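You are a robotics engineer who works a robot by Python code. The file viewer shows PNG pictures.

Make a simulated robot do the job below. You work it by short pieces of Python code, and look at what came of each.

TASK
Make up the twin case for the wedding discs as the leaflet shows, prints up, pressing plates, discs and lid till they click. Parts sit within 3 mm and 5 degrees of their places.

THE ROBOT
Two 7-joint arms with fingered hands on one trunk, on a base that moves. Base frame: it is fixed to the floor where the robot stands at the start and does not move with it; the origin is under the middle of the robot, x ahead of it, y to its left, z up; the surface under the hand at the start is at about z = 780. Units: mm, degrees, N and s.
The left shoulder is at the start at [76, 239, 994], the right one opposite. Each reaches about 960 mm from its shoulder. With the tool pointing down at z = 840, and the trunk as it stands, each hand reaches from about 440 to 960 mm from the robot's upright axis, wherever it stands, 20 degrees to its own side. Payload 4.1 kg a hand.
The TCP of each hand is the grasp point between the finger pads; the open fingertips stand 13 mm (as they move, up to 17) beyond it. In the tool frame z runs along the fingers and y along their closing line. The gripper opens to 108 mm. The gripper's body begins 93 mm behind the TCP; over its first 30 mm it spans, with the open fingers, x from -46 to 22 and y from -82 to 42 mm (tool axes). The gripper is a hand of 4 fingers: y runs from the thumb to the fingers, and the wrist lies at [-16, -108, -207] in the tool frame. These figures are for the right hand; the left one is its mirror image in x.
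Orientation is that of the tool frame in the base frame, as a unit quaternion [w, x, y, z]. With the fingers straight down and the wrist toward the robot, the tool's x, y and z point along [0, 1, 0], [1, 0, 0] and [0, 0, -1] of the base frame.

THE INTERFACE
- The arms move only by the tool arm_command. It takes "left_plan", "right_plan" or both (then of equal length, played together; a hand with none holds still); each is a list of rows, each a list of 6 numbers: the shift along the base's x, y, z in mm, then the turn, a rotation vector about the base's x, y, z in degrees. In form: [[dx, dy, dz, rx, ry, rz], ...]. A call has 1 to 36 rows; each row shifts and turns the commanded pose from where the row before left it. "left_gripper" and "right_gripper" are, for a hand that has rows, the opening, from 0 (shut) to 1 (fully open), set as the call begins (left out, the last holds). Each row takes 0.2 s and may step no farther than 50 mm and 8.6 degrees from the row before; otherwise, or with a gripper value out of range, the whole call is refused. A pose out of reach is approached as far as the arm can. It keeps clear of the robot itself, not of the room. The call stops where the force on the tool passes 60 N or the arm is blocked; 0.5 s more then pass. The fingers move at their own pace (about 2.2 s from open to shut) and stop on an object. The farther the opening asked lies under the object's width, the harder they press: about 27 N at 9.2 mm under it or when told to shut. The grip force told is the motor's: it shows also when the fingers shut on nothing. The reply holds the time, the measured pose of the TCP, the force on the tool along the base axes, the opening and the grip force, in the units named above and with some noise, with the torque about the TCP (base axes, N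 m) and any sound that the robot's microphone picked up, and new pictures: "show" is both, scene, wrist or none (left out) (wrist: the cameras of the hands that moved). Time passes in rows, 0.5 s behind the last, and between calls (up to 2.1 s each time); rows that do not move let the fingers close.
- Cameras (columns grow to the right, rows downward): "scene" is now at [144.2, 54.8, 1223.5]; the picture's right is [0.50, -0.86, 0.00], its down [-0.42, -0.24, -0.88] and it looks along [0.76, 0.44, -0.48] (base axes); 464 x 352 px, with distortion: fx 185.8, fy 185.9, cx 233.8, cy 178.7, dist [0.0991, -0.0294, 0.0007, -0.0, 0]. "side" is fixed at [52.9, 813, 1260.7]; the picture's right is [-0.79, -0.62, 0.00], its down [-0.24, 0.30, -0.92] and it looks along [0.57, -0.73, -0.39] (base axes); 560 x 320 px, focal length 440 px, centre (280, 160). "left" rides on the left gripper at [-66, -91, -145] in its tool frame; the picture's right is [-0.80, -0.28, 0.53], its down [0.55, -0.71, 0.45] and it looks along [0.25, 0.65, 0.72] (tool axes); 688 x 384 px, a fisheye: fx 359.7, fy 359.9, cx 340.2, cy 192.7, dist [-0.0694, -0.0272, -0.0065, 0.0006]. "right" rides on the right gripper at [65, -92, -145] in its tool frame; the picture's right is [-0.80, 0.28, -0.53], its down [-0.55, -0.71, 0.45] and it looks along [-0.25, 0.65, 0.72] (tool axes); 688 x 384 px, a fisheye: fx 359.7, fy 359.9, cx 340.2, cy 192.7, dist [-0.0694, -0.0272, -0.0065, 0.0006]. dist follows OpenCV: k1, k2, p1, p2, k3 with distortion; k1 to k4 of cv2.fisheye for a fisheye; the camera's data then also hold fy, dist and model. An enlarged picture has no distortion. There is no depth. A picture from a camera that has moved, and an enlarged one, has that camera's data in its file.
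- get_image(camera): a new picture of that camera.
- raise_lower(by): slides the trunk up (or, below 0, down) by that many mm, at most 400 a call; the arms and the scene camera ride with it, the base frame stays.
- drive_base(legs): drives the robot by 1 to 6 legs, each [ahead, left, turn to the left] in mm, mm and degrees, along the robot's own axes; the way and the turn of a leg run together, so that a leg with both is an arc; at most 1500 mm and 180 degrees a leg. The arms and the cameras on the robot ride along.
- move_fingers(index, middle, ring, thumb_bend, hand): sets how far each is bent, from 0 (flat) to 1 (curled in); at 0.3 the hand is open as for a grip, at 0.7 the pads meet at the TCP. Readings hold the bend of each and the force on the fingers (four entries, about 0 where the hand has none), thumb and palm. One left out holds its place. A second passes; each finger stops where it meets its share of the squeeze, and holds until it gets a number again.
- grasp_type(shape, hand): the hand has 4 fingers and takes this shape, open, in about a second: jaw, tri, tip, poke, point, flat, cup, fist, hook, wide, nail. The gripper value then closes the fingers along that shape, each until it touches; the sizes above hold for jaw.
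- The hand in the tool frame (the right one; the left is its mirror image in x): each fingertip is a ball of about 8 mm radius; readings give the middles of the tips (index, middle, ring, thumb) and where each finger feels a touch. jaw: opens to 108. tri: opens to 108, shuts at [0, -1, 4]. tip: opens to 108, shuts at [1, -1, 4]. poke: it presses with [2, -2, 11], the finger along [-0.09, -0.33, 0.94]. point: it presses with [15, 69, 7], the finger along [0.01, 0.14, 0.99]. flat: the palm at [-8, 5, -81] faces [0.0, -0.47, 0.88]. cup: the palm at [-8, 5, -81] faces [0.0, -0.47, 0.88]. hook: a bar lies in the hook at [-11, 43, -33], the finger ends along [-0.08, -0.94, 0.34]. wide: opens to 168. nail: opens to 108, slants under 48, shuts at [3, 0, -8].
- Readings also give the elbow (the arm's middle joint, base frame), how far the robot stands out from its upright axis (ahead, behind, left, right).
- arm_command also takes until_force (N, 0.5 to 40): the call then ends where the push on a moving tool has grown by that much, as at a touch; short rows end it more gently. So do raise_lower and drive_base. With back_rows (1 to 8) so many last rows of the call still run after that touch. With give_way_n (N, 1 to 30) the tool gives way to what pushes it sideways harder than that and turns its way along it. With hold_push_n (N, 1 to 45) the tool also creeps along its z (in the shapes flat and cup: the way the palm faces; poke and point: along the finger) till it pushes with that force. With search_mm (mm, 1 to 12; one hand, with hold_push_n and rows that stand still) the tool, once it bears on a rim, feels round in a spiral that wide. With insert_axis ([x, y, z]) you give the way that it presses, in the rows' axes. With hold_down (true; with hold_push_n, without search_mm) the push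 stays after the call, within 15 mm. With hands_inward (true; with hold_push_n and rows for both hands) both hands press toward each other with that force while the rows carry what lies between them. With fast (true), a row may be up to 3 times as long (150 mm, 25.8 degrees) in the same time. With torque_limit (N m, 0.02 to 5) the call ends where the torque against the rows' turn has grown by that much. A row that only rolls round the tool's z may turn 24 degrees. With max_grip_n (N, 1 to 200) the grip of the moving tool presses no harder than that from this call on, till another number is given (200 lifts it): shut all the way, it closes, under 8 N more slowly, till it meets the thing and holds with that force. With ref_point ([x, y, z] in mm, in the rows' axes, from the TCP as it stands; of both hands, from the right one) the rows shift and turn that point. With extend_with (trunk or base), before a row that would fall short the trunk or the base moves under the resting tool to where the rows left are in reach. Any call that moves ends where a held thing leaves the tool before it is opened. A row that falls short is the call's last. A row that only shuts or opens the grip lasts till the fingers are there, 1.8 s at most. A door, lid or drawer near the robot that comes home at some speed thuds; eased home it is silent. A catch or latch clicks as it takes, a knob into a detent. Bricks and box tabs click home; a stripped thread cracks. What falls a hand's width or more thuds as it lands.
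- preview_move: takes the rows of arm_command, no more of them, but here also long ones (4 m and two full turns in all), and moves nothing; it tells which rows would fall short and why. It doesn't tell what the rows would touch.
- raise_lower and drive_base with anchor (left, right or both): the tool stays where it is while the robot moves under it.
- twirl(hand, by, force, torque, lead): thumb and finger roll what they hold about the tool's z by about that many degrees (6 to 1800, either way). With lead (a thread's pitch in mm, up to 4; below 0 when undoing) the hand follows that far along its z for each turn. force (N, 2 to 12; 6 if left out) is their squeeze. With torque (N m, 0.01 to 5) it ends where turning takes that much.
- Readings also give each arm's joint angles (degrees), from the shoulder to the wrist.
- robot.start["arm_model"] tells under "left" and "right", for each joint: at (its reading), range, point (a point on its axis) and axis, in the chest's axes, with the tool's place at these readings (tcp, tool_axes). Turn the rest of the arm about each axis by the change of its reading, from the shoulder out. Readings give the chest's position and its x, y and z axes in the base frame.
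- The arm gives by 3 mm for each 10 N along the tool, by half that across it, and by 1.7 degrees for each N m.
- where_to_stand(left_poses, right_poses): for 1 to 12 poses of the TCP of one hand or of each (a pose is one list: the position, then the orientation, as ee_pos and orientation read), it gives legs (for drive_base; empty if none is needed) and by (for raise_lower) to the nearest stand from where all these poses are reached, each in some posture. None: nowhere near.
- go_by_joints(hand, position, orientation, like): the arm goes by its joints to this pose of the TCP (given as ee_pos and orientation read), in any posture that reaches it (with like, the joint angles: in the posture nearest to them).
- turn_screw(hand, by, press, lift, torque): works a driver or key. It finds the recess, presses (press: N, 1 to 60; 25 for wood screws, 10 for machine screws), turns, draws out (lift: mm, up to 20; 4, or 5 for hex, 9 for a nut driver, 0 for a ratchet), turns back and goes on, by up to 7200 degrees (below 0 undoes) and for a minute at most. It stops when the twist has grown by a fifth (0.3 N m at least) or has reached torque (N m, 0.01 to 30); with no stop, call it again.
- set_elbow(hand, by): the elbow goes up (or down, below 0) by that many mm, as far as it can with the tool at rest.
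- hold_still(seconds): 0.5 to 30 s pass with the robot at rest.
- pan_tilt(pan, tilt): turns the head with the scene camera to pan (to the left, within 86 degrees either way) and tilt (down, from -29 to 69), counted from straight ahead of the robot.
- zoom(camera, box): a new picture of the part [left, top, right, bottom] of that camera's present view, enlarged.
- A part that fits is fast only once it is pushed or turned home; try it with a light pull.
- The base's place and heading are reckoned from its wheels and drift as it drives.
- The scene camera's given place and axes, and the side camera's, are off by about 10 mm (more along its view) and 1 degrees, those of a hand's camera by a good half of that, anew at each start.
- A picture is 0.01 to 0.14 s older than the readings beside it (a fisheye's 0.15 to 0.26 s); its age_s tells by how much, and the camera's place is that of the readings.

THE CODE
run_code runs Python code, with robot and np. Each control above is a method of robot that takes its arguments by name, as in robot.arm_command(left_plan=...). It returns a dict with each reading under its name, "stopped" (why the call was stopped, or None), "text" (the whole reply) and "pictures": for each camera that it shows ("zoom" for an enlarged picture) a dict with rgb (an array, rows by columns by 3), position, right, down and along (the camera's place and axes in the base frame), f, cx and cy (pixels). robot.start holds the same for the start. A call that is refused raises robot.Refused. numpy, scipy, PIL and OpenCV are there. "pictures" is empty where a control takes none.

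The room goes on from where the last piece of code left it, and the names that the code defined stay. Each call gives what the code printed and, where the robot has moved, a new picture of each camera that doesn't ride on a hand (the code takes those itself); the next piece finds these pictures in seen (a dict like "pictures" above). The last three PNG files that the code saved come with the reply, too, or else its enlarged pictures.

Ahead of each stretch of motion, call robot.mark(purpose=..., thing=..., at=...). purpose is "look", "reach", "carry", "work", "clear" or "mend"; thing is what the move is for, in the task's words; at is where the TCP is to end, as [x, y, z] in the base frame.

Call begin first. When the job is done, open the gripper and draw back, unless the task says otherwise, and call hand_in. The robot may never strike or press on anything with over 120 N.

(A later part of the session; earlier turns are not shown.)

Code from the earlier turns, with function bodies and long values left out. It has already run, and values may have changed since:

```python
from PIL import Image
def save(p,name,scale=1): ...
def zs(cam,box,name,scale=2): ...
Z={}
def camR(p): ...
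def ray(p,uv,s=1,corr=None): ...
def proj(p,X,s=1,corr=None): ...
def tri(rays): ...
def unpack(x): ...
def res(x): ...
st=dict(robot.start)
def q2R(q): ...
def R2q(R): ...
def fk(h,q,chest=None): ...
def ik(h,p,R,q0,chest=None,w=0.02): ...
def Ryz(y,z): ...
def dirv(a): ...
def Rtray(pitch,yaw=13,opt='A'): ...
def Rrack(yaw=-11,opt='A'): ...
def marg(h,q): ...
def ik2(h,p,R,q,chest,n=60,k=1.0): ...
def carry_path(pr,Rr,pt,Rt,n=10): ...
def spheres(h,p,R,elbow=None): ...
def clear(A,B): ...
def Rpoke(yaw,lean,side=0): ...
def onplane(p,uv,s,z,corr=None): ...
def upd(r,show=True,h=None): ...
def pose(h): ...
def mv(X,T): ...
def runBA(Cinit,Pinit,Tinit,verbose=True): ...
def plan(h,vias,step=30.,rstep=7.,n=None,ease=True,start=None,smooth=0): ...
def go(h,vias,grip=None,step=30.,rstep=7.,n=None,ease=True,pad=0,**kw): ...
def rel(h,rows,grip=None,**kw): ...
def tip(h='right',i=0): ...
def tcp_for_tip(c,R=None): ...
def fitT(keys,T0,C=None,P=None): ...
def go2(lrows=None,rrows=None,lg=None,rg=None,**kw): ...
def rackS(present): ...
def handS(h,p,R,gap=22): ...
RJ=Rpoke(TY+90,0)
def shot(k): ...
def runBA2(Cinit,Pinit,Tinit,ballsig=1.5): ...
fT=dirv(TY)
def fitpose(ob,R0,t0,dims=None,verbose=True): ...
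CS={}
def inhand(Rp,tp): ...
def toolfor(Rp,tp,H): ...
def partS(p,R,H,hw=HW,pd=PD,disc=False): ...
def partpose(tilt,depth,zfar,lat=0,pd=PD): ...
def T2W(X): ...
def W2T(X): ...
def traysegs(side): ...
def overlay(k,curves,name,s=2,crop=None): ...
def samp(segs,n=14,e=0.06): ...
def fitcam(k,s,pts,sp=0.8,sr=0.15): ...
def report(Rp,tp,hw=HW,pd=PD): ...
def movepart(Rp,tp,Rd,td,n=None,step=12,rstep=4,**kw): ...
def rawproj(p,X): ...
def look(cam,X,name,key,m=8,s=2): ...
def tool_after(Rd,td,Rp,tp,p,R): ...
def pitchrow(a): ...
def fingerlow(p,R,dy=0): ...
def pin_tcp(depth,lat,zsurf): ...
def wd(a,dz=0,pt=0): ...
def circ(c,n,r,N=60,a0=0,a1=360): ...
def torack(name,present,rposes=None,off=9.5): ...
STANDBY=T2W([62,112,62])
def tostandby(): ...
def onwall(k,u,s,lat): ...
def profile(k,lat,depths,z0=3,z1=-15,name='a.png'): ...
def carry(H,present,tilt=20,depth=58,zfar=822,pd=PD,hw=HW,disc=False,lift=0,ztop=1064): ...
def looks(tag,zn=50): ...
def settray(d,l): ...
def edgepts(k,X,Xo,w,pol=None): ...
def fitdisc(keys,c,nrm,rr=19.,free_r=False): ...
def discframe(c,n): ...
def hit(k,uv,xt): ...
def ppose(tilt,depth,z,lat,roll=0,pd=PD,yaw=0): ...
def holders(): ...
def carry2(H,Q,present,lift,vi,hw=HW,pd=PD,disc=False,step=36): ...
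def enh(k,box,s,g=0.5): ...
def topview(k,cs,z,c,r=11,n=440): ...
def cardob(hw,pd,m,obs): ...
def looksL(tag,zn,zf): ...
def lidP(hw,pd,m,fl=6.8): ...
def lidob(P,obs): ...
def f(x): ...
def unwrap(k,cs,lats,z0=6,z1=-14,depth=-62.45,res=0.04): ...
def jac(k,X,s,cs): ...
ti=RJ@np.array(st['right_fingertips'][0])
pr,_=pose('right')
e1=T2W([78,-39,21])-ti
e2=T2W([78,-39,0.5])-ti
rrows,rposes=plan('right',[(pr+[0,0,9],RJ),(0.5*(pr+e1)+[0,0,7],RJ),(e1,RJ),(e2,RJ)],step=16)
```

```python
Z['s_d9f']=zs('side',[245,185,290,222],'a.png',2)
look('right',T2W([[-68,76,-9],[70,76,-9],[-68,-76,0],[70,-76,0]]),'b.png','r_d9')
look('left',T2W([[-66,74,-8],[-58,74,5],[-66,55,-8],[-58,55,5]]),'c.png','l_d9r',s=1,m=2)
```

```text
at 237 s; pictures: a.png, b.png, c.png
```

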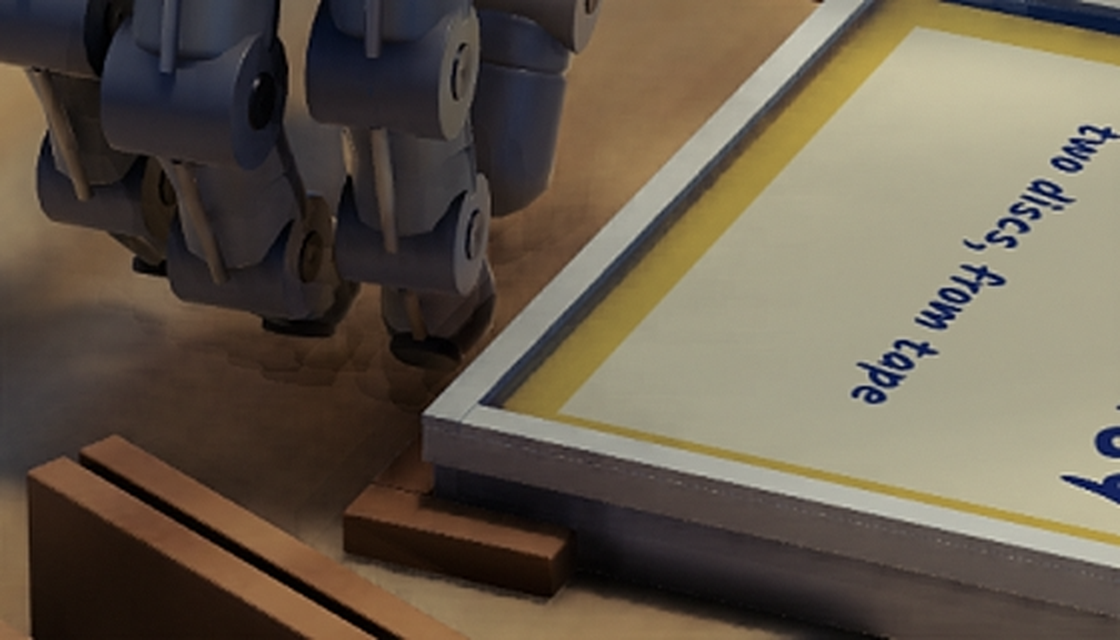

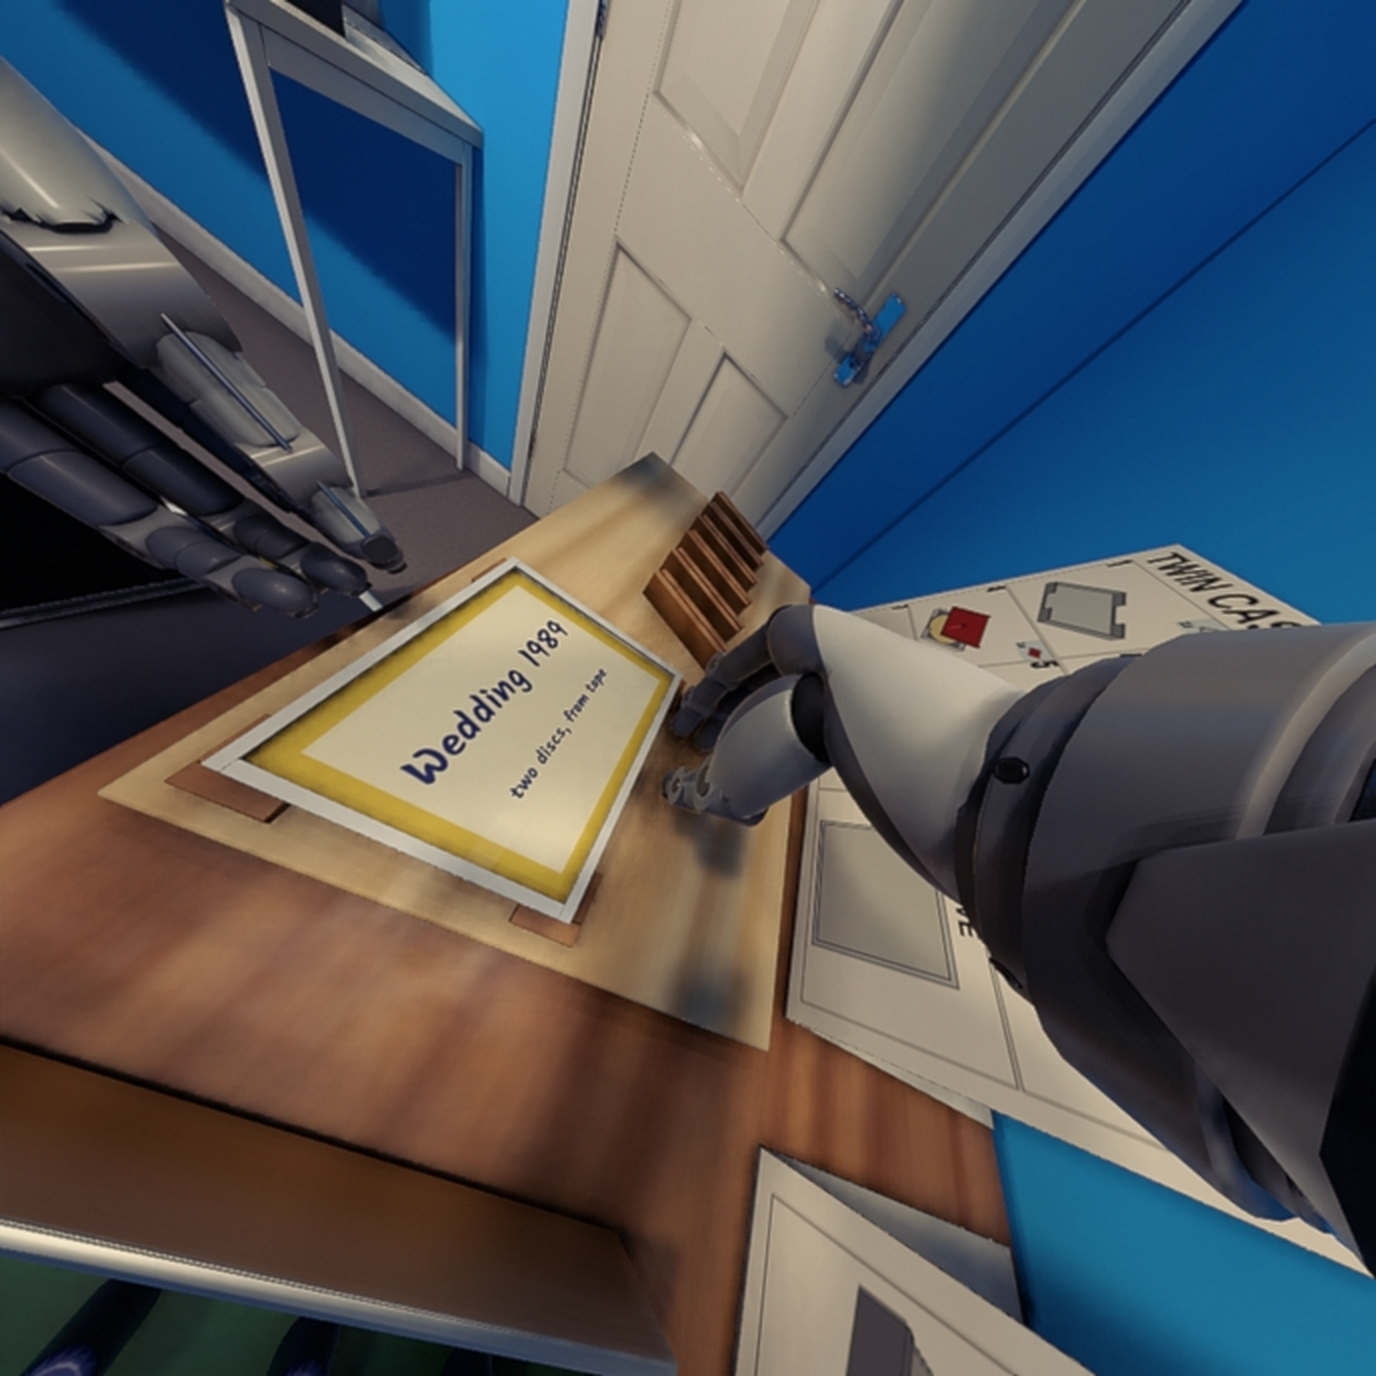

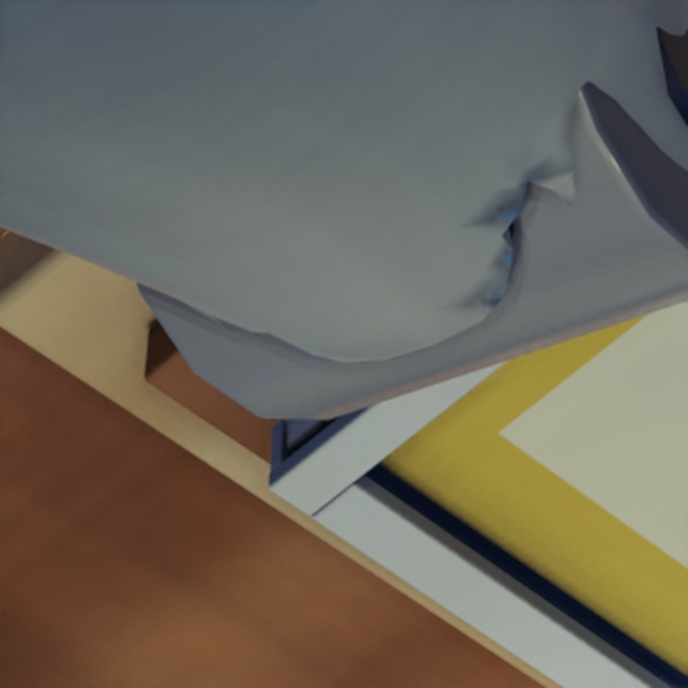

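```python
pr,_=pose('right')
robot.mark(purpose='work',thing='lid',at=(pr-6*fT).tolist())
r=rel('right',[list(-1.2*fT)]*2+[list(-0.6*fT)]*12,until_force=2.5)
print([W2T(tip('right',i)).round(1).tolist() for i in range(4)])
```

```text
t 240.4 stopped: None
  right [617.8, 148.0, 810.3] F [1.9, 0.5, 0.8] gap 20.1 grip 0.0 ff [2.4, 0.1, 0.1, 0.0, 0.0, 0.0] q [97, 23, -96, 60, -36, 57, 111]
  > right joints allow a turn about the tool's z of: [70.0, -40.0]
[[68.0, -38.0, -0.9], [86.5, -38.8, 0.2], [104.5, -39.2, 4.0], [78.1, -1.1, 1.6]]
at 240 s; pictures: scene, side
```

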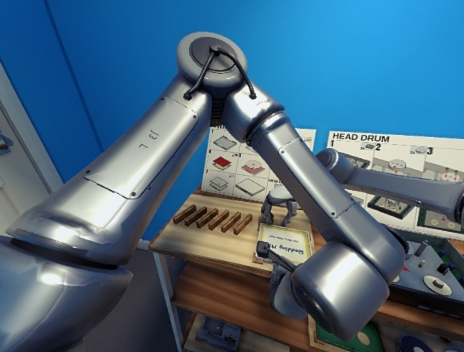

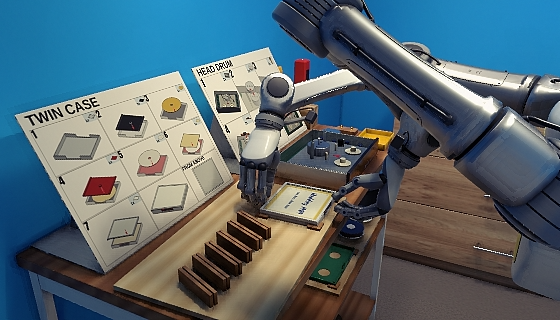

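```python
look('left',T2W([[-66,-74,-8],[-58,-74,5],[-66,-55,-8],[-58,-55,5]]),'a.png','l_dAc',s=1,m=2)
Z['s_dA']=zs('side',[305,200,335,232],'b.png',2)
Z['s_dAf']=zs('side',[245,185,290,222],'c.png',2)
```

```text
at 240 s; pictures: a.png, b.png, c.png
```

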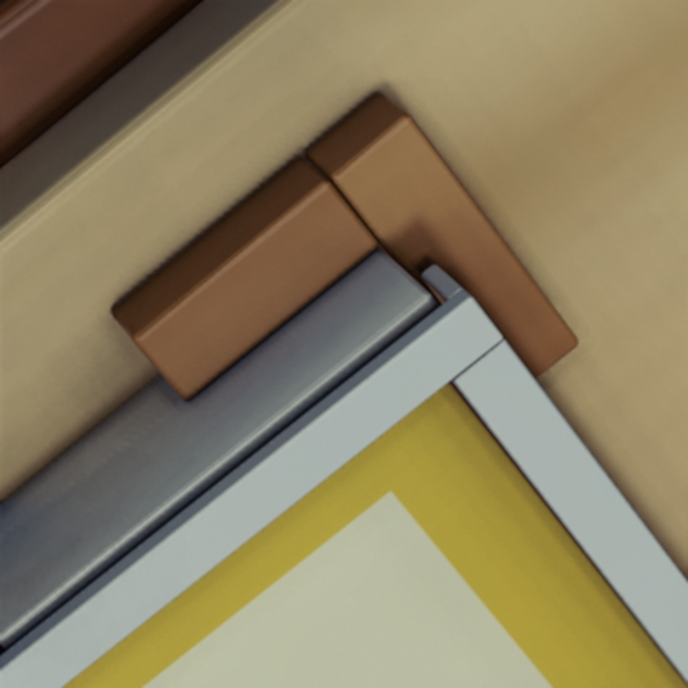

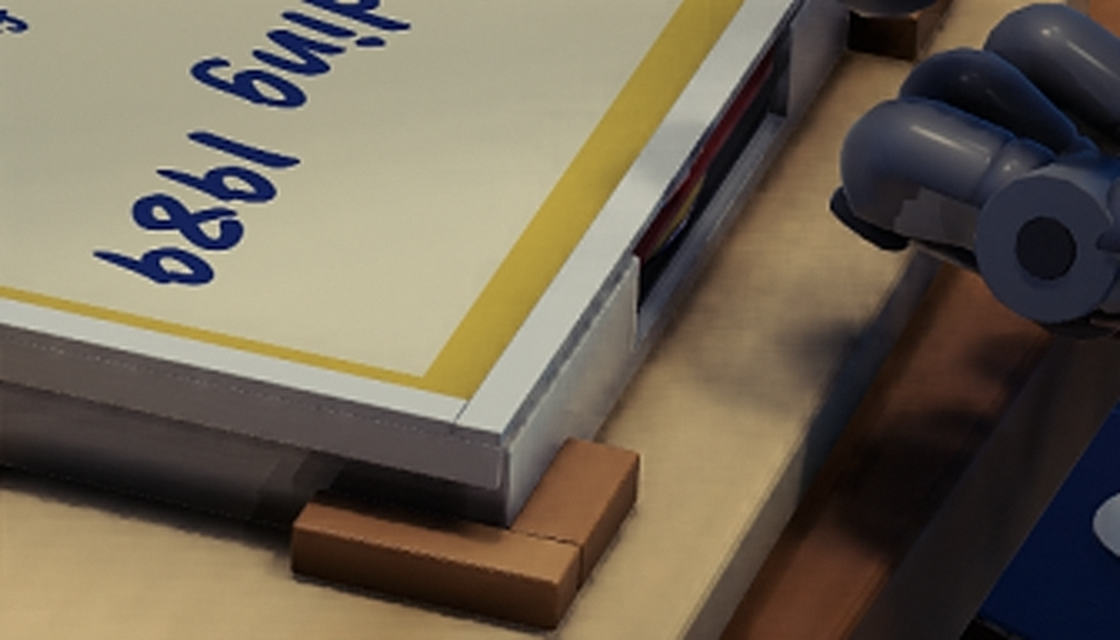

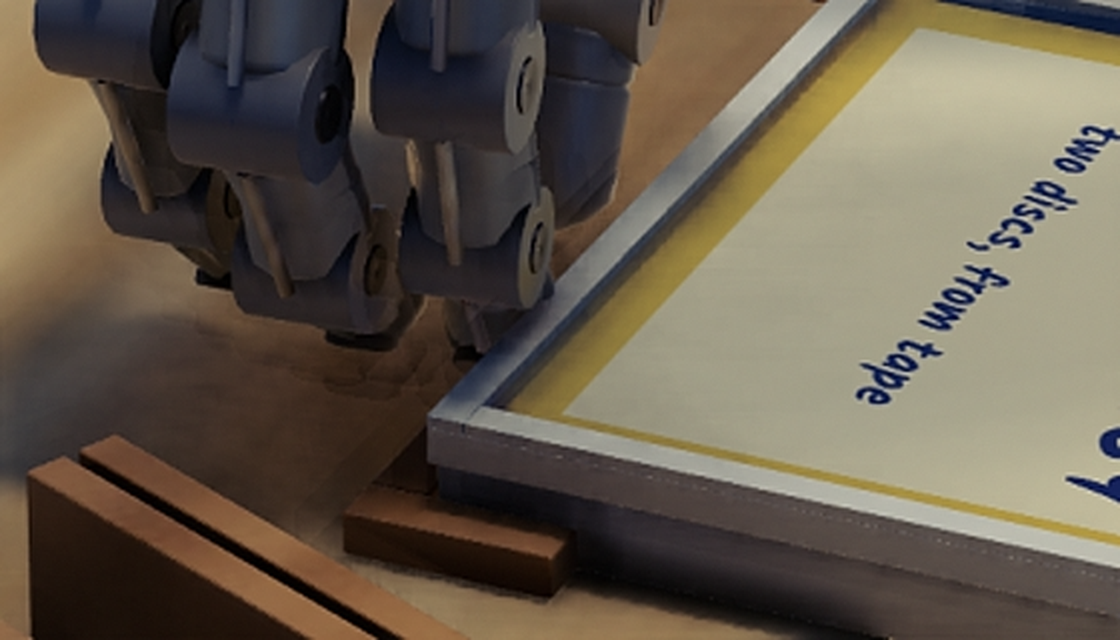

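```python
pr,_=pose('right')
robot.mark(purpose='work',thing='lid',at=(pr+[0,0,3.6]).tolist())
r=rel('right',[list(-0.15*fT+[0,0,1.2])]*3)
print([W2T(tip('right',i)).round(1).tolist() for i in range(4)])
```

```text
t 241.5 stopped: None
  right [614.7, 147.8, 815.3] F [1.8, 0.5, -1.4] gap 21.6 grip 0.1 ff [2.5, 0.1, 0.0, 0.0, 0.1, 0.0] q [97, 24, -96, 60, -36, 57, 112]
  > right joints allow a turn about the tool's z of: [70.0, -40.0]
[[66.4, -39.0, 5.5], [83.5, -39.4, 5.2], [101.5, -39.8, 9.1], [75.1, -1.7, 6.6]]
at 241 s; pictures: scene, side
```

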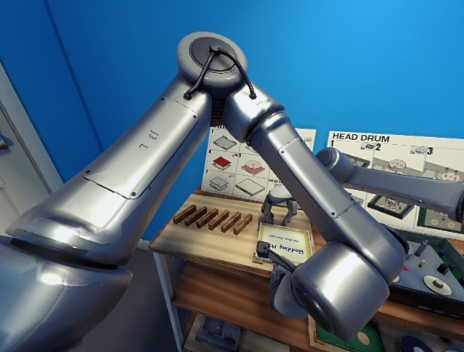

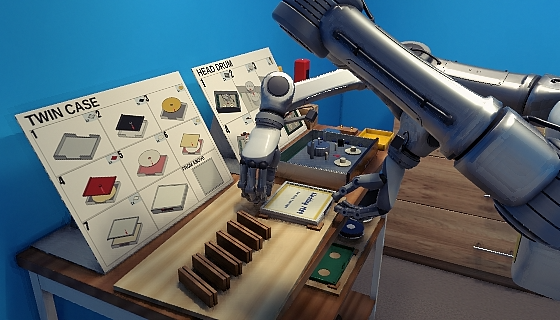

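```python
look('left',T2W([[-66,-74,-8],[-58,-74,5],[-66,-55,-8],[-58,-55,5]]),'a.png','l_dBc',s=1,m=2)
Z['s_dB']=zs('side',[252,205,275,225],'b.png',2)
Z['s_dBf']=zs('side',[245,185,290,222],'c.png',2)
```

```text
at 241 s; pictures: a.png, b.png, c.png
```

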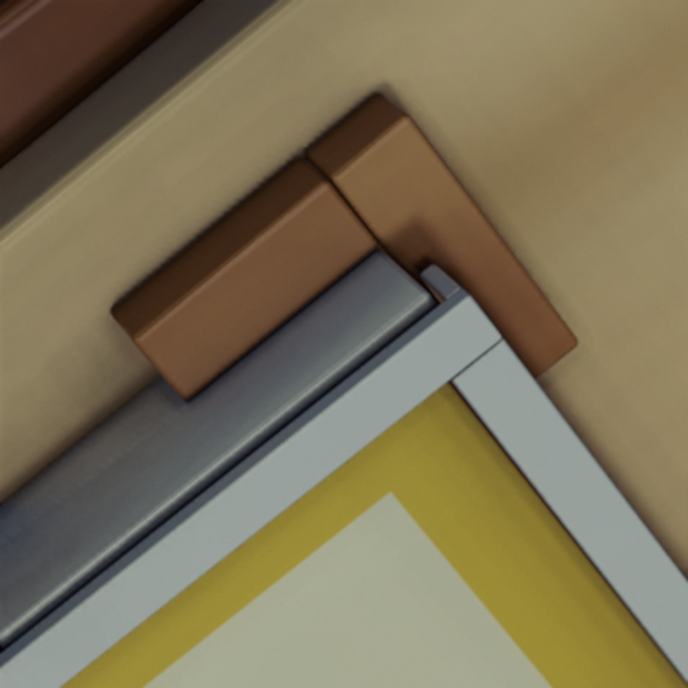

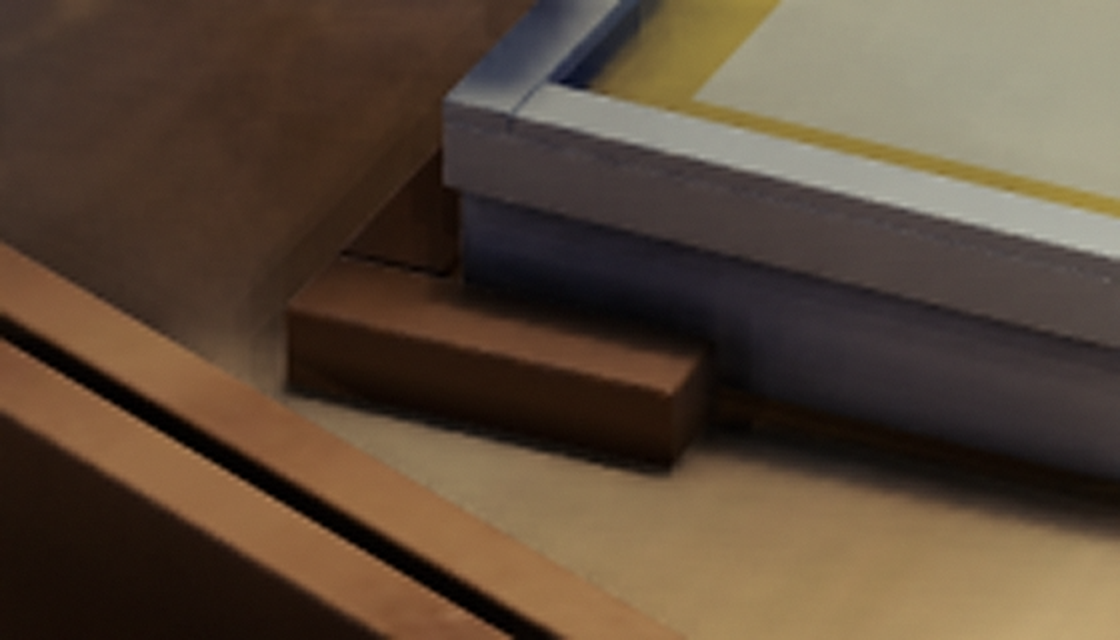

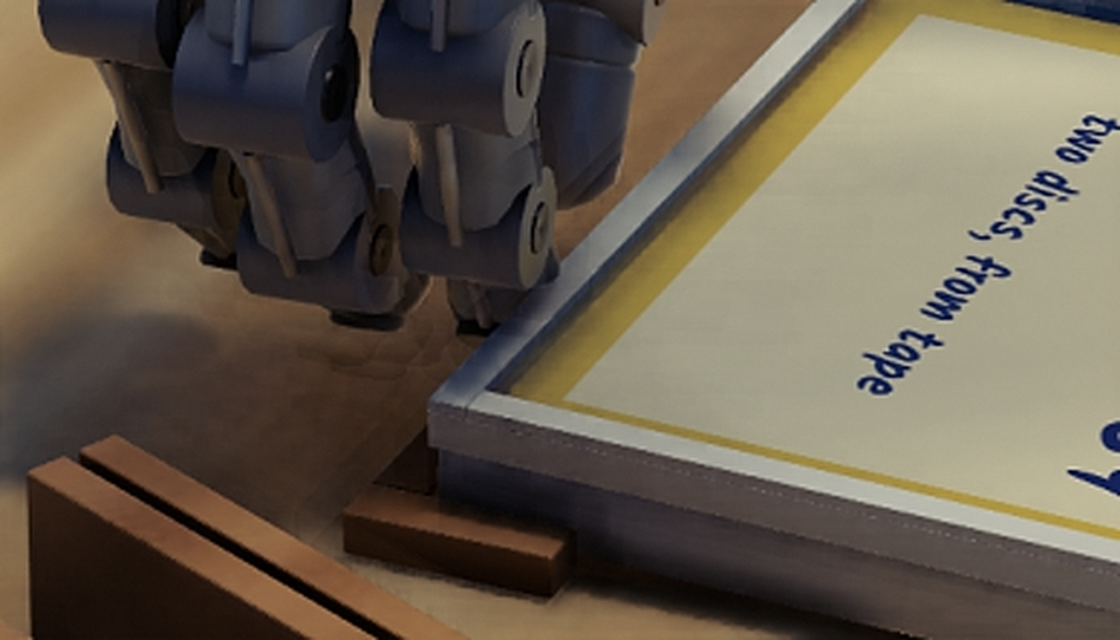

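```python
pr,_=pose('right')
robot.mark(purpose='clear',thing='lid',at=(pr+6*fT+[0,0,-2]).tolist())
r=rel('right',[[0,0,-1.3]]*2+[list(2*fT+[0,0,-0.5]),list(4*fT+[0,0,1])])
a=unwrap('l_d8c',CS['l_d6'],(-78,-56)); b=unwrap('l_d9r',CS['l_d6'],(56,78))
Image.fromarray(np.hstack([a,np.clip(255*(b/255.)**0.65,0,255).astype(np.uint8)])).save('a.png')
```

```text
t 242.8 stopped: None
  right [621.1, 147.7, 811.0] F [0.1, -0.3, 0.3] gap 19.6 grip 0.1 ff [0.0, 0.0, 0.1, 0.1, 0.0, 0.0] q [96, 23, -96, 58, -36, 58, 111]
  > right joints allow a turn about the tool's z of: [70.0, -40.0]
at 243 s; pictures: scene, side, a.png
```

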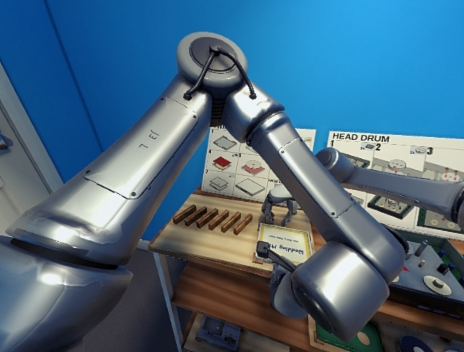

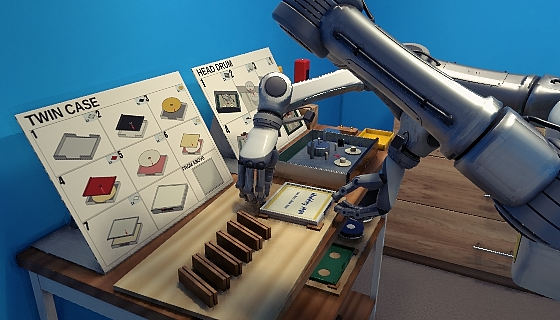

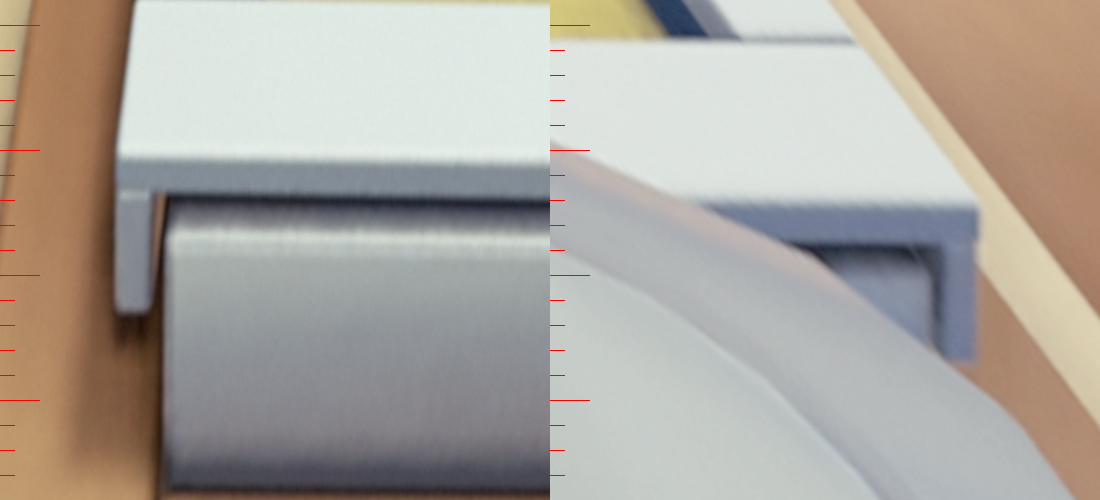

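```python
pl,Rl=pose('left'); pr,_=pose('right')
le=pl-50*fT+[0,6,16]
lrows,_=plan('left',[(le,Rl)],step=16)
rrows,_=plan('right',[(pr+[3,0,28],RJ),(0.5*(pr+STANDBY)+[4,0,22],RJ),(STANDBY,RJ)],step=30)
t=robot.preview_move(left_plan=lrows)['text'].split('\n')[0]; print(t)
t2=robot.preview_move(right_plan=rrows)['text'].split('\n')[0]; print(t2)
if t.startswith('every') and t2.startswith('every'):
    robot.mark(purpose='clear',thing='twin case',at=le.tolist())
    r=go2(lrows,rrows,lg=0.07,rg=0.2)
```

```text
every row is in reach
every row is in reach
t 244.8 stopped: None
  left [411.8, 85.5, 845.5] F [0.1, 0.5, 0.5] gap 7.4 grip 0.0 ff [0.0, 0.0, 0.0, 0.0, 0.1, 0.1] q [122, 30, -99, 132, -92, 80, 135]
  right [638.7, 16.6, 868.3] F [0.1, 0.1, 0.2] gap 20.0 grip 0.1 ff [0.0, 0.0, 0.0, 0.0, 0.0, 0.0] q [97, 40, -93, 68, -36, 64, 107]
  > left joints allow a turn about the tool's z of: [80.0, -30.0]
  > right joints allow a turn about the tool's z of: [70.0, -70.0]
at 245 s; pictures: scene, side
```

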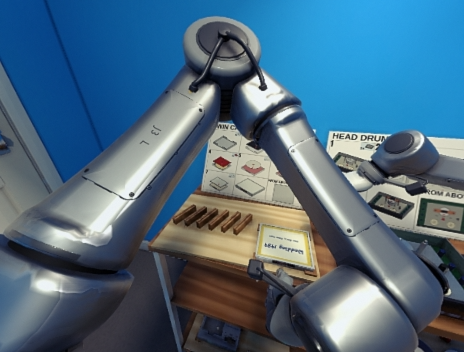

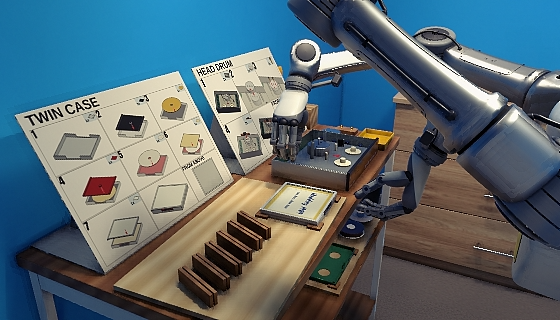

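```python
look('left',T2W([[-68,-76,-12],[-58,-76,5],[-68,76,-12],[-58,76,5]]),'a.png','l_e0',m=3)
look('left',T2W([[-66,74,-8],[-58,74,5],[-66,50,-8],[-58,50,5]]),'b.png','l_e0r',s=1,m=2)
look('right',T2W([[-72,80,-9],[72,80,-9],[-72,-80,0],[72,-80,0]]),'c.png','r_e0')
```

```text
at 245 s; pictures: a.png, b.png, c.png
```

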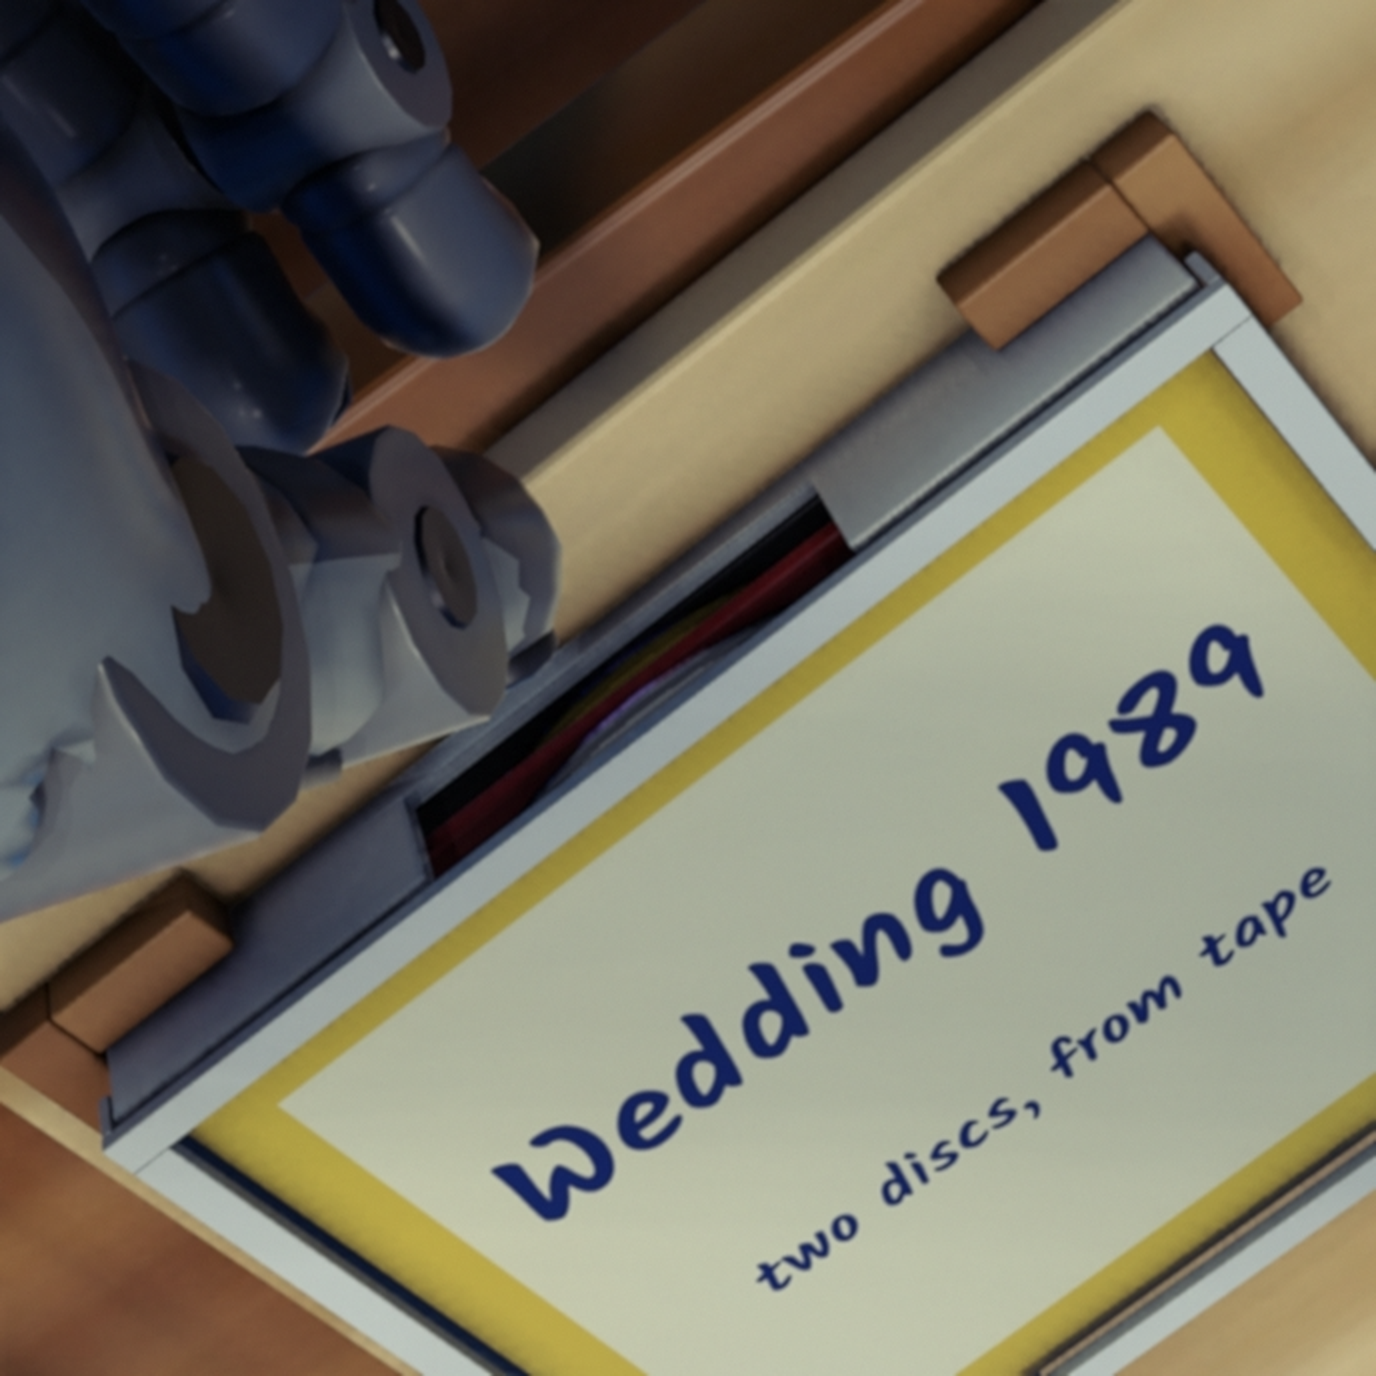

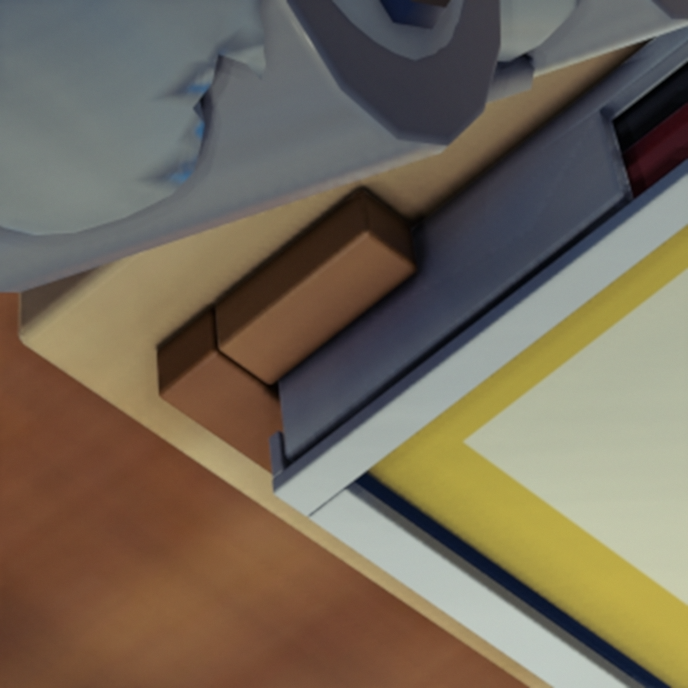

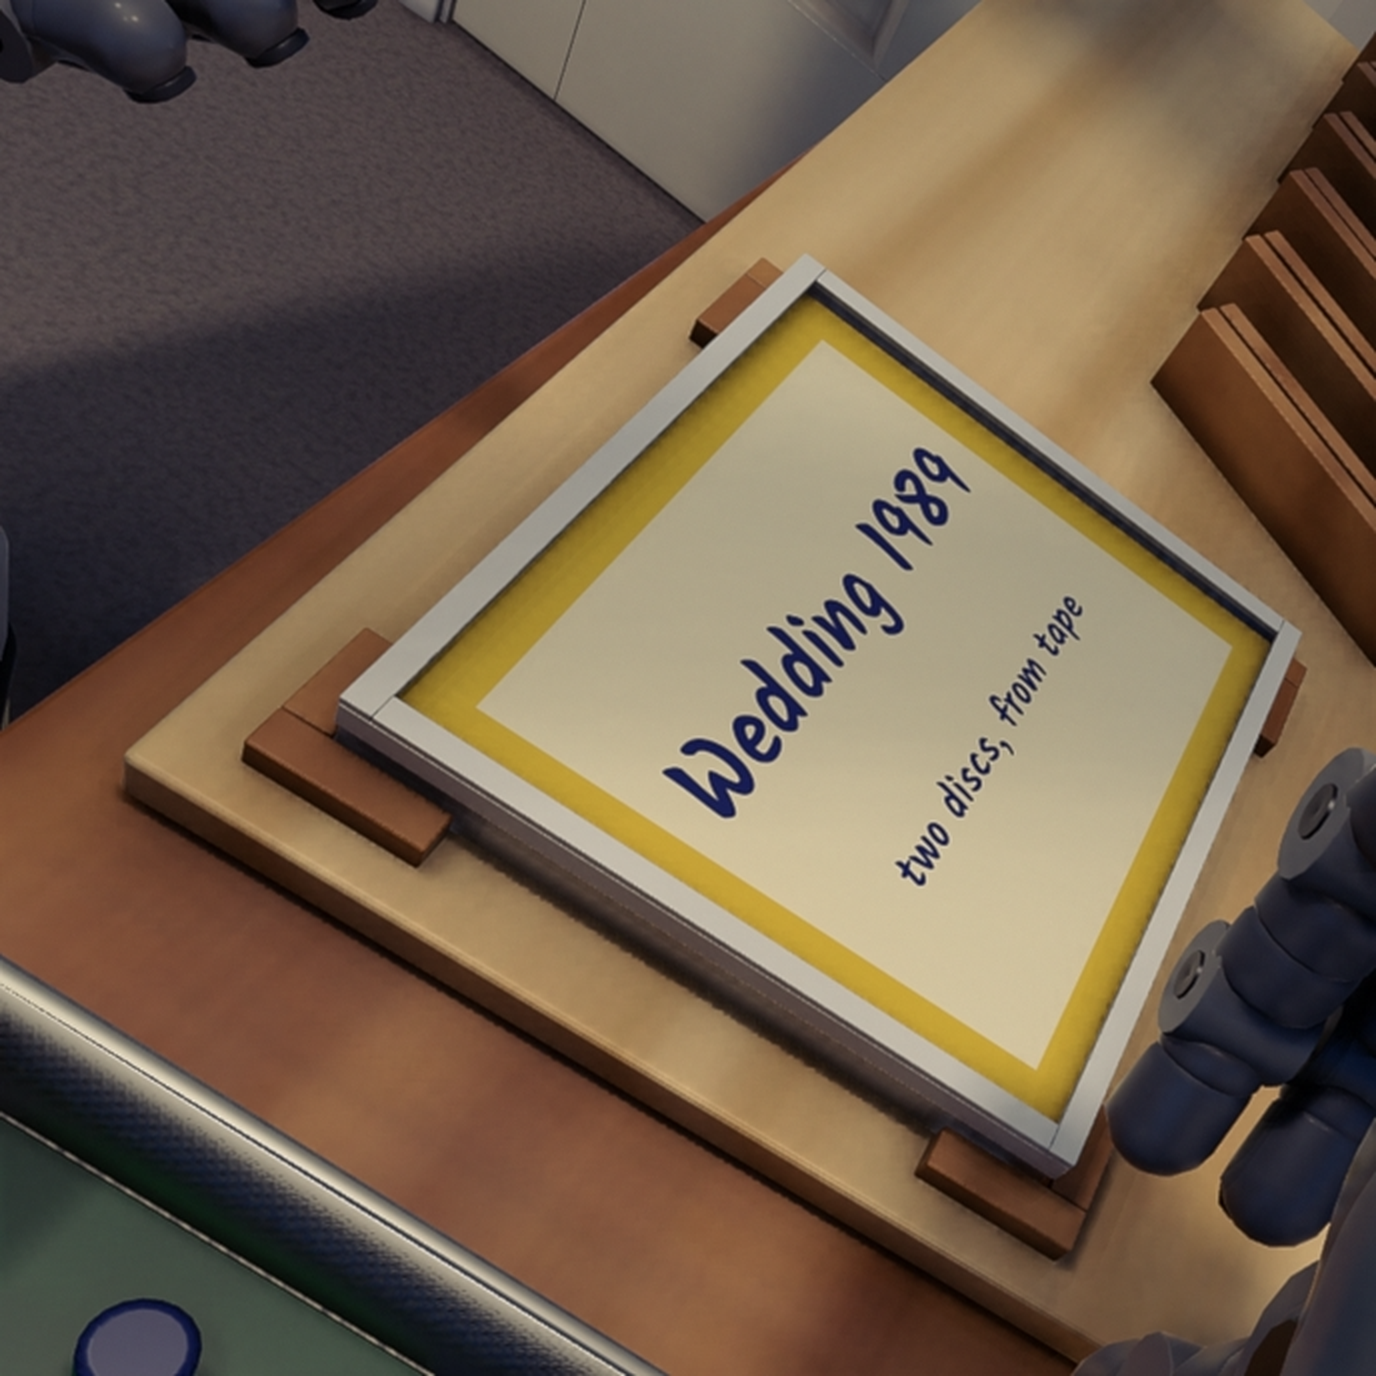

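```python
fitcam('l_e0',2,{'unl':(1160,426),'unr':(278,1106)})
a=unwrap('l_e0',CS['l_e0'],(-78,78),z0=9,z1=-17,res=0.1)
a=np.clip(255*(a/255.)**0.7,0,255).astype(np.uint8)
Image.fromarray(a).resize((1560,780),Image.BICUBIC).save('a.png')
look('left',T2W([[-64,-32,-12],[-58,-32,4],[-64,32,-12],[-58,32,4]]),'b.png','l_e0n',s=2,m=1)
im=np.asarray(Image.open('b.png')); Image.fromarray((255*(im/255.)**0.55).astype(np.uint8)).save('b.png')
```

```text
l_e0 cam [0.8, -0.05, 2.61, 0.24, 0.27, 0.35] res [[0, 2], [0, -2]]
at 245 s; pictures: a.png, b.png
```

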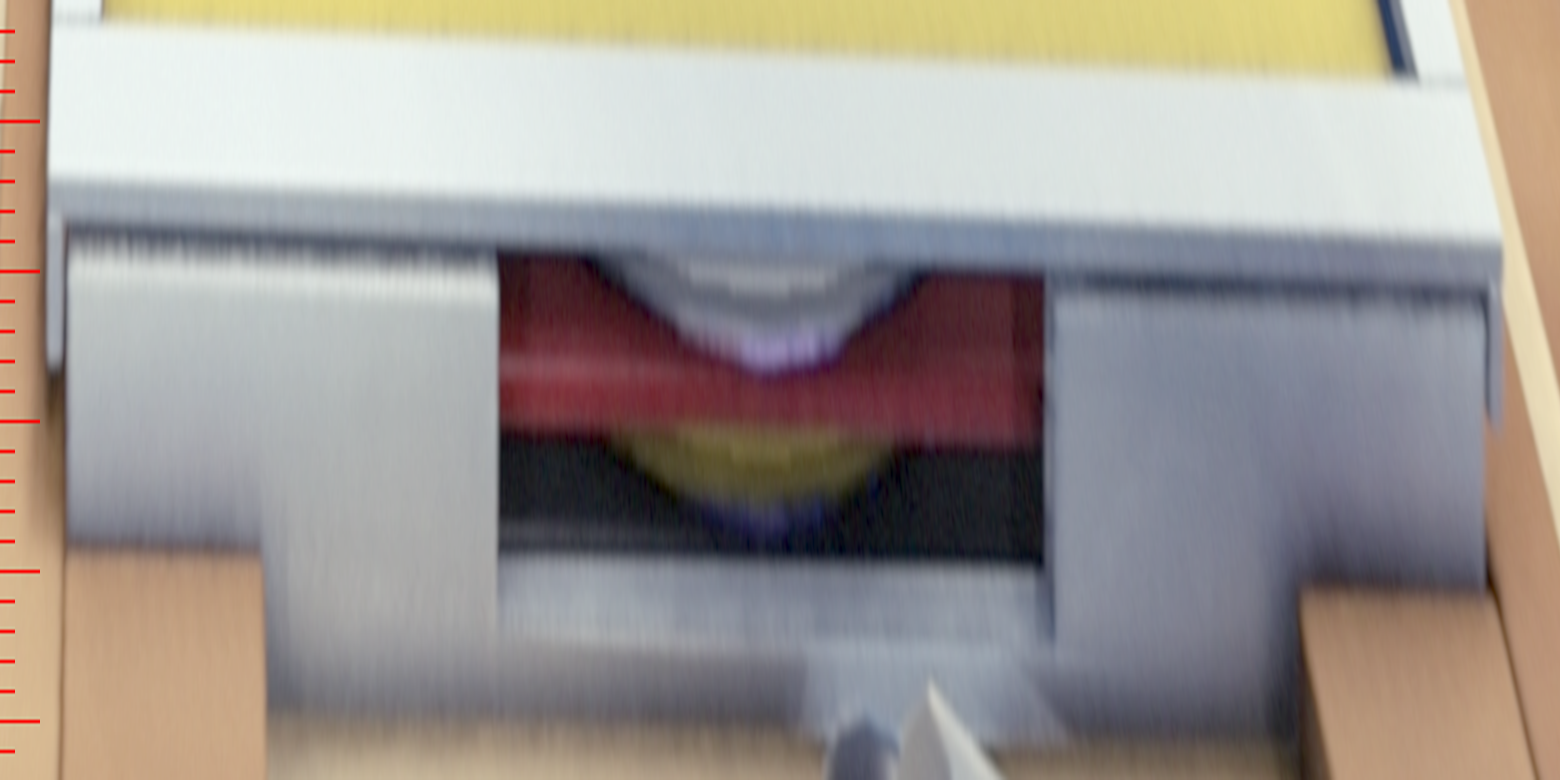

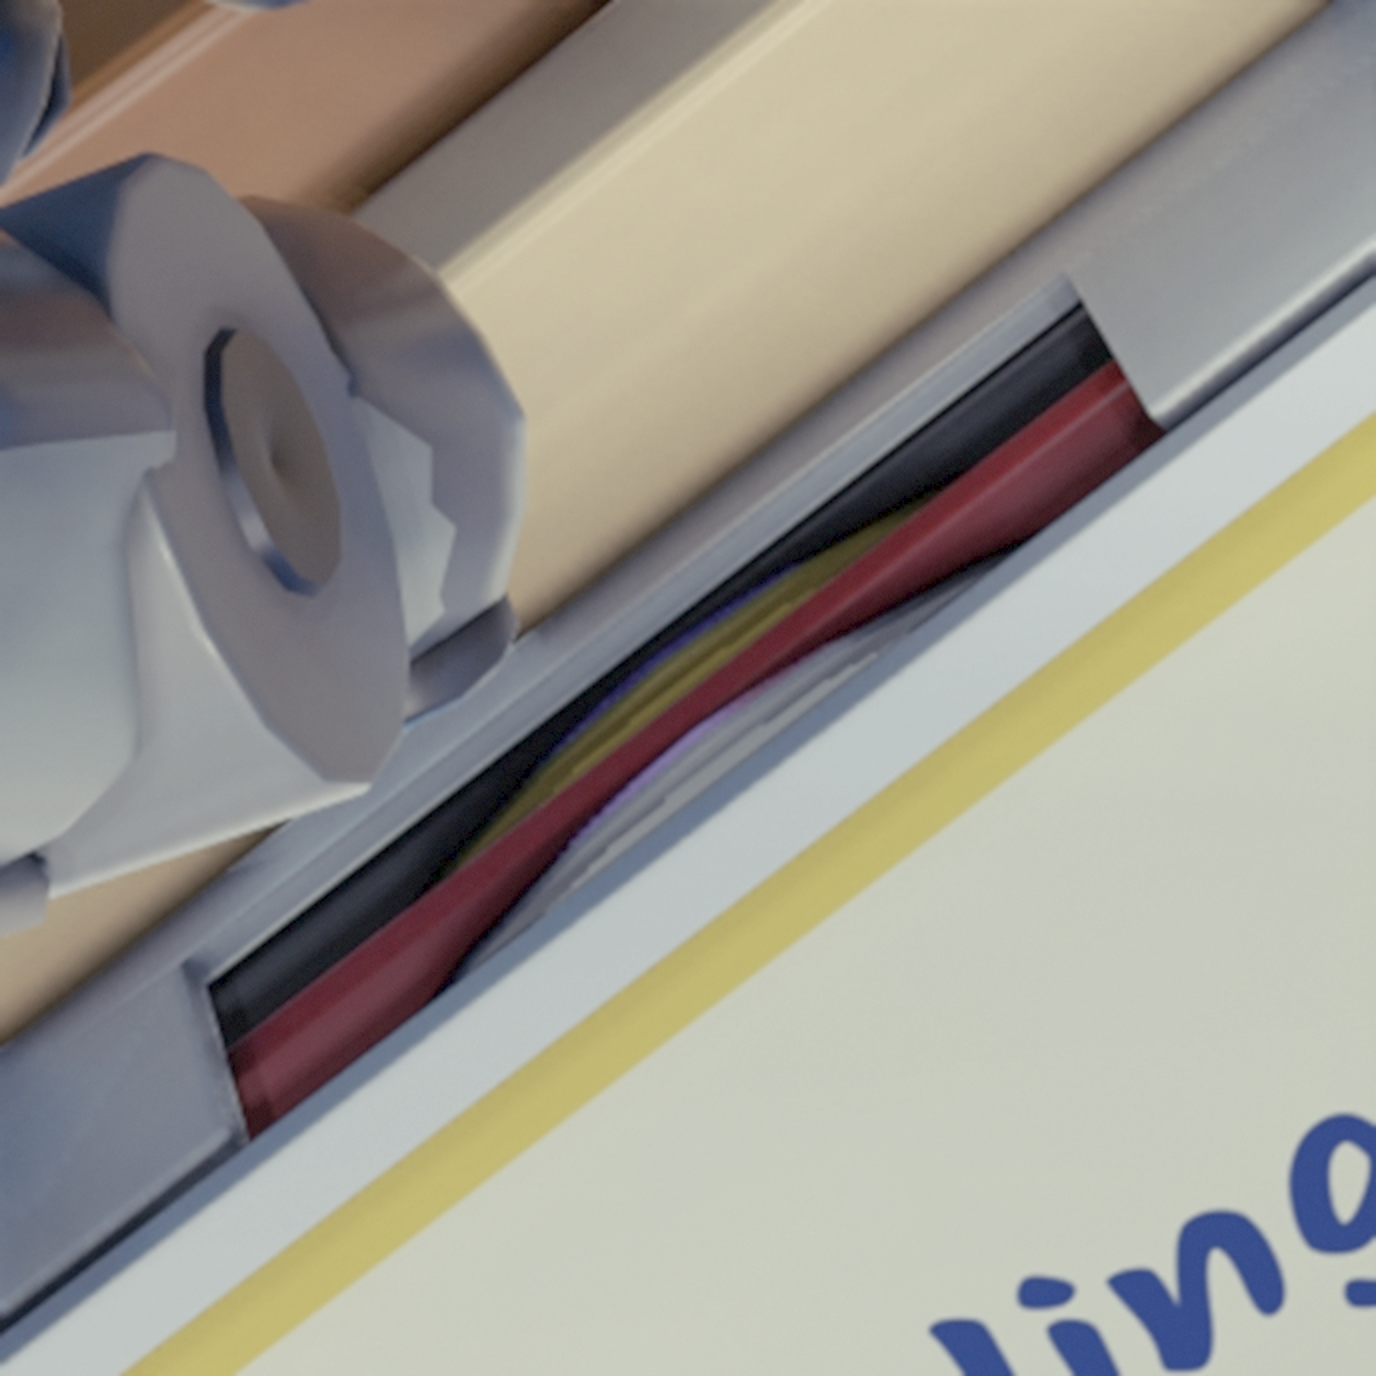

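```python
pl,Rl=pose('left'); pr,_=pose('right')
le=pl+[4,25,95]; re_=pr+[-15,-10,95]
lrows,lp=plan('left',[(le,Rl)],step=22); rrows,rp=plan('right',[(re_,RJ)],step=22)
t=robot.preview_move(left_plan=lrows)['text'].split('\n')[0]; t2=robot.preview_move(right_plan=rrows)['text'].split('\n')[0]; print(t,t2)
print(clear(handS('left',le,Rl,108),handS('right',re_,RJ,108)))
if t.startswith('every') and t2.startswith('every'):
    robot.mark(purpose='clear',thing='twin case',at=le.tolist())
    r=go2(lrows+[[0]*6]*2,rrows,lg=1.0,rg=1.0)
```

```text
every row is in reach every row is in reach
145.35255604593996
t 246.7 stopped: None
  left [415.0, 110.8, 940.4] F [0.1, 0.6, -0.2] gap 102.6 grip 0.1 ff [0.0, 0.0, 0.1, 0.0, 0.0, 0.0] q [129, 44, -94, 132, -81, 83, 120]
  right [623.2, 7.2, 963.4] F [-0.4, 0.5, -0.4] gap 106.5 grip 0.1 ff [0.0, 0.1, 0.0, 0.2, 0.1, 0.0] q [104, 43, -91, 68, -34, 72, 111]
  > left joints allow a turn about the tool's z of: [100.0, -40.0]
  > right joints allow a turn about the tool's z of: [70.0, -60.0]
at 247 s; pictures: scene, side
```

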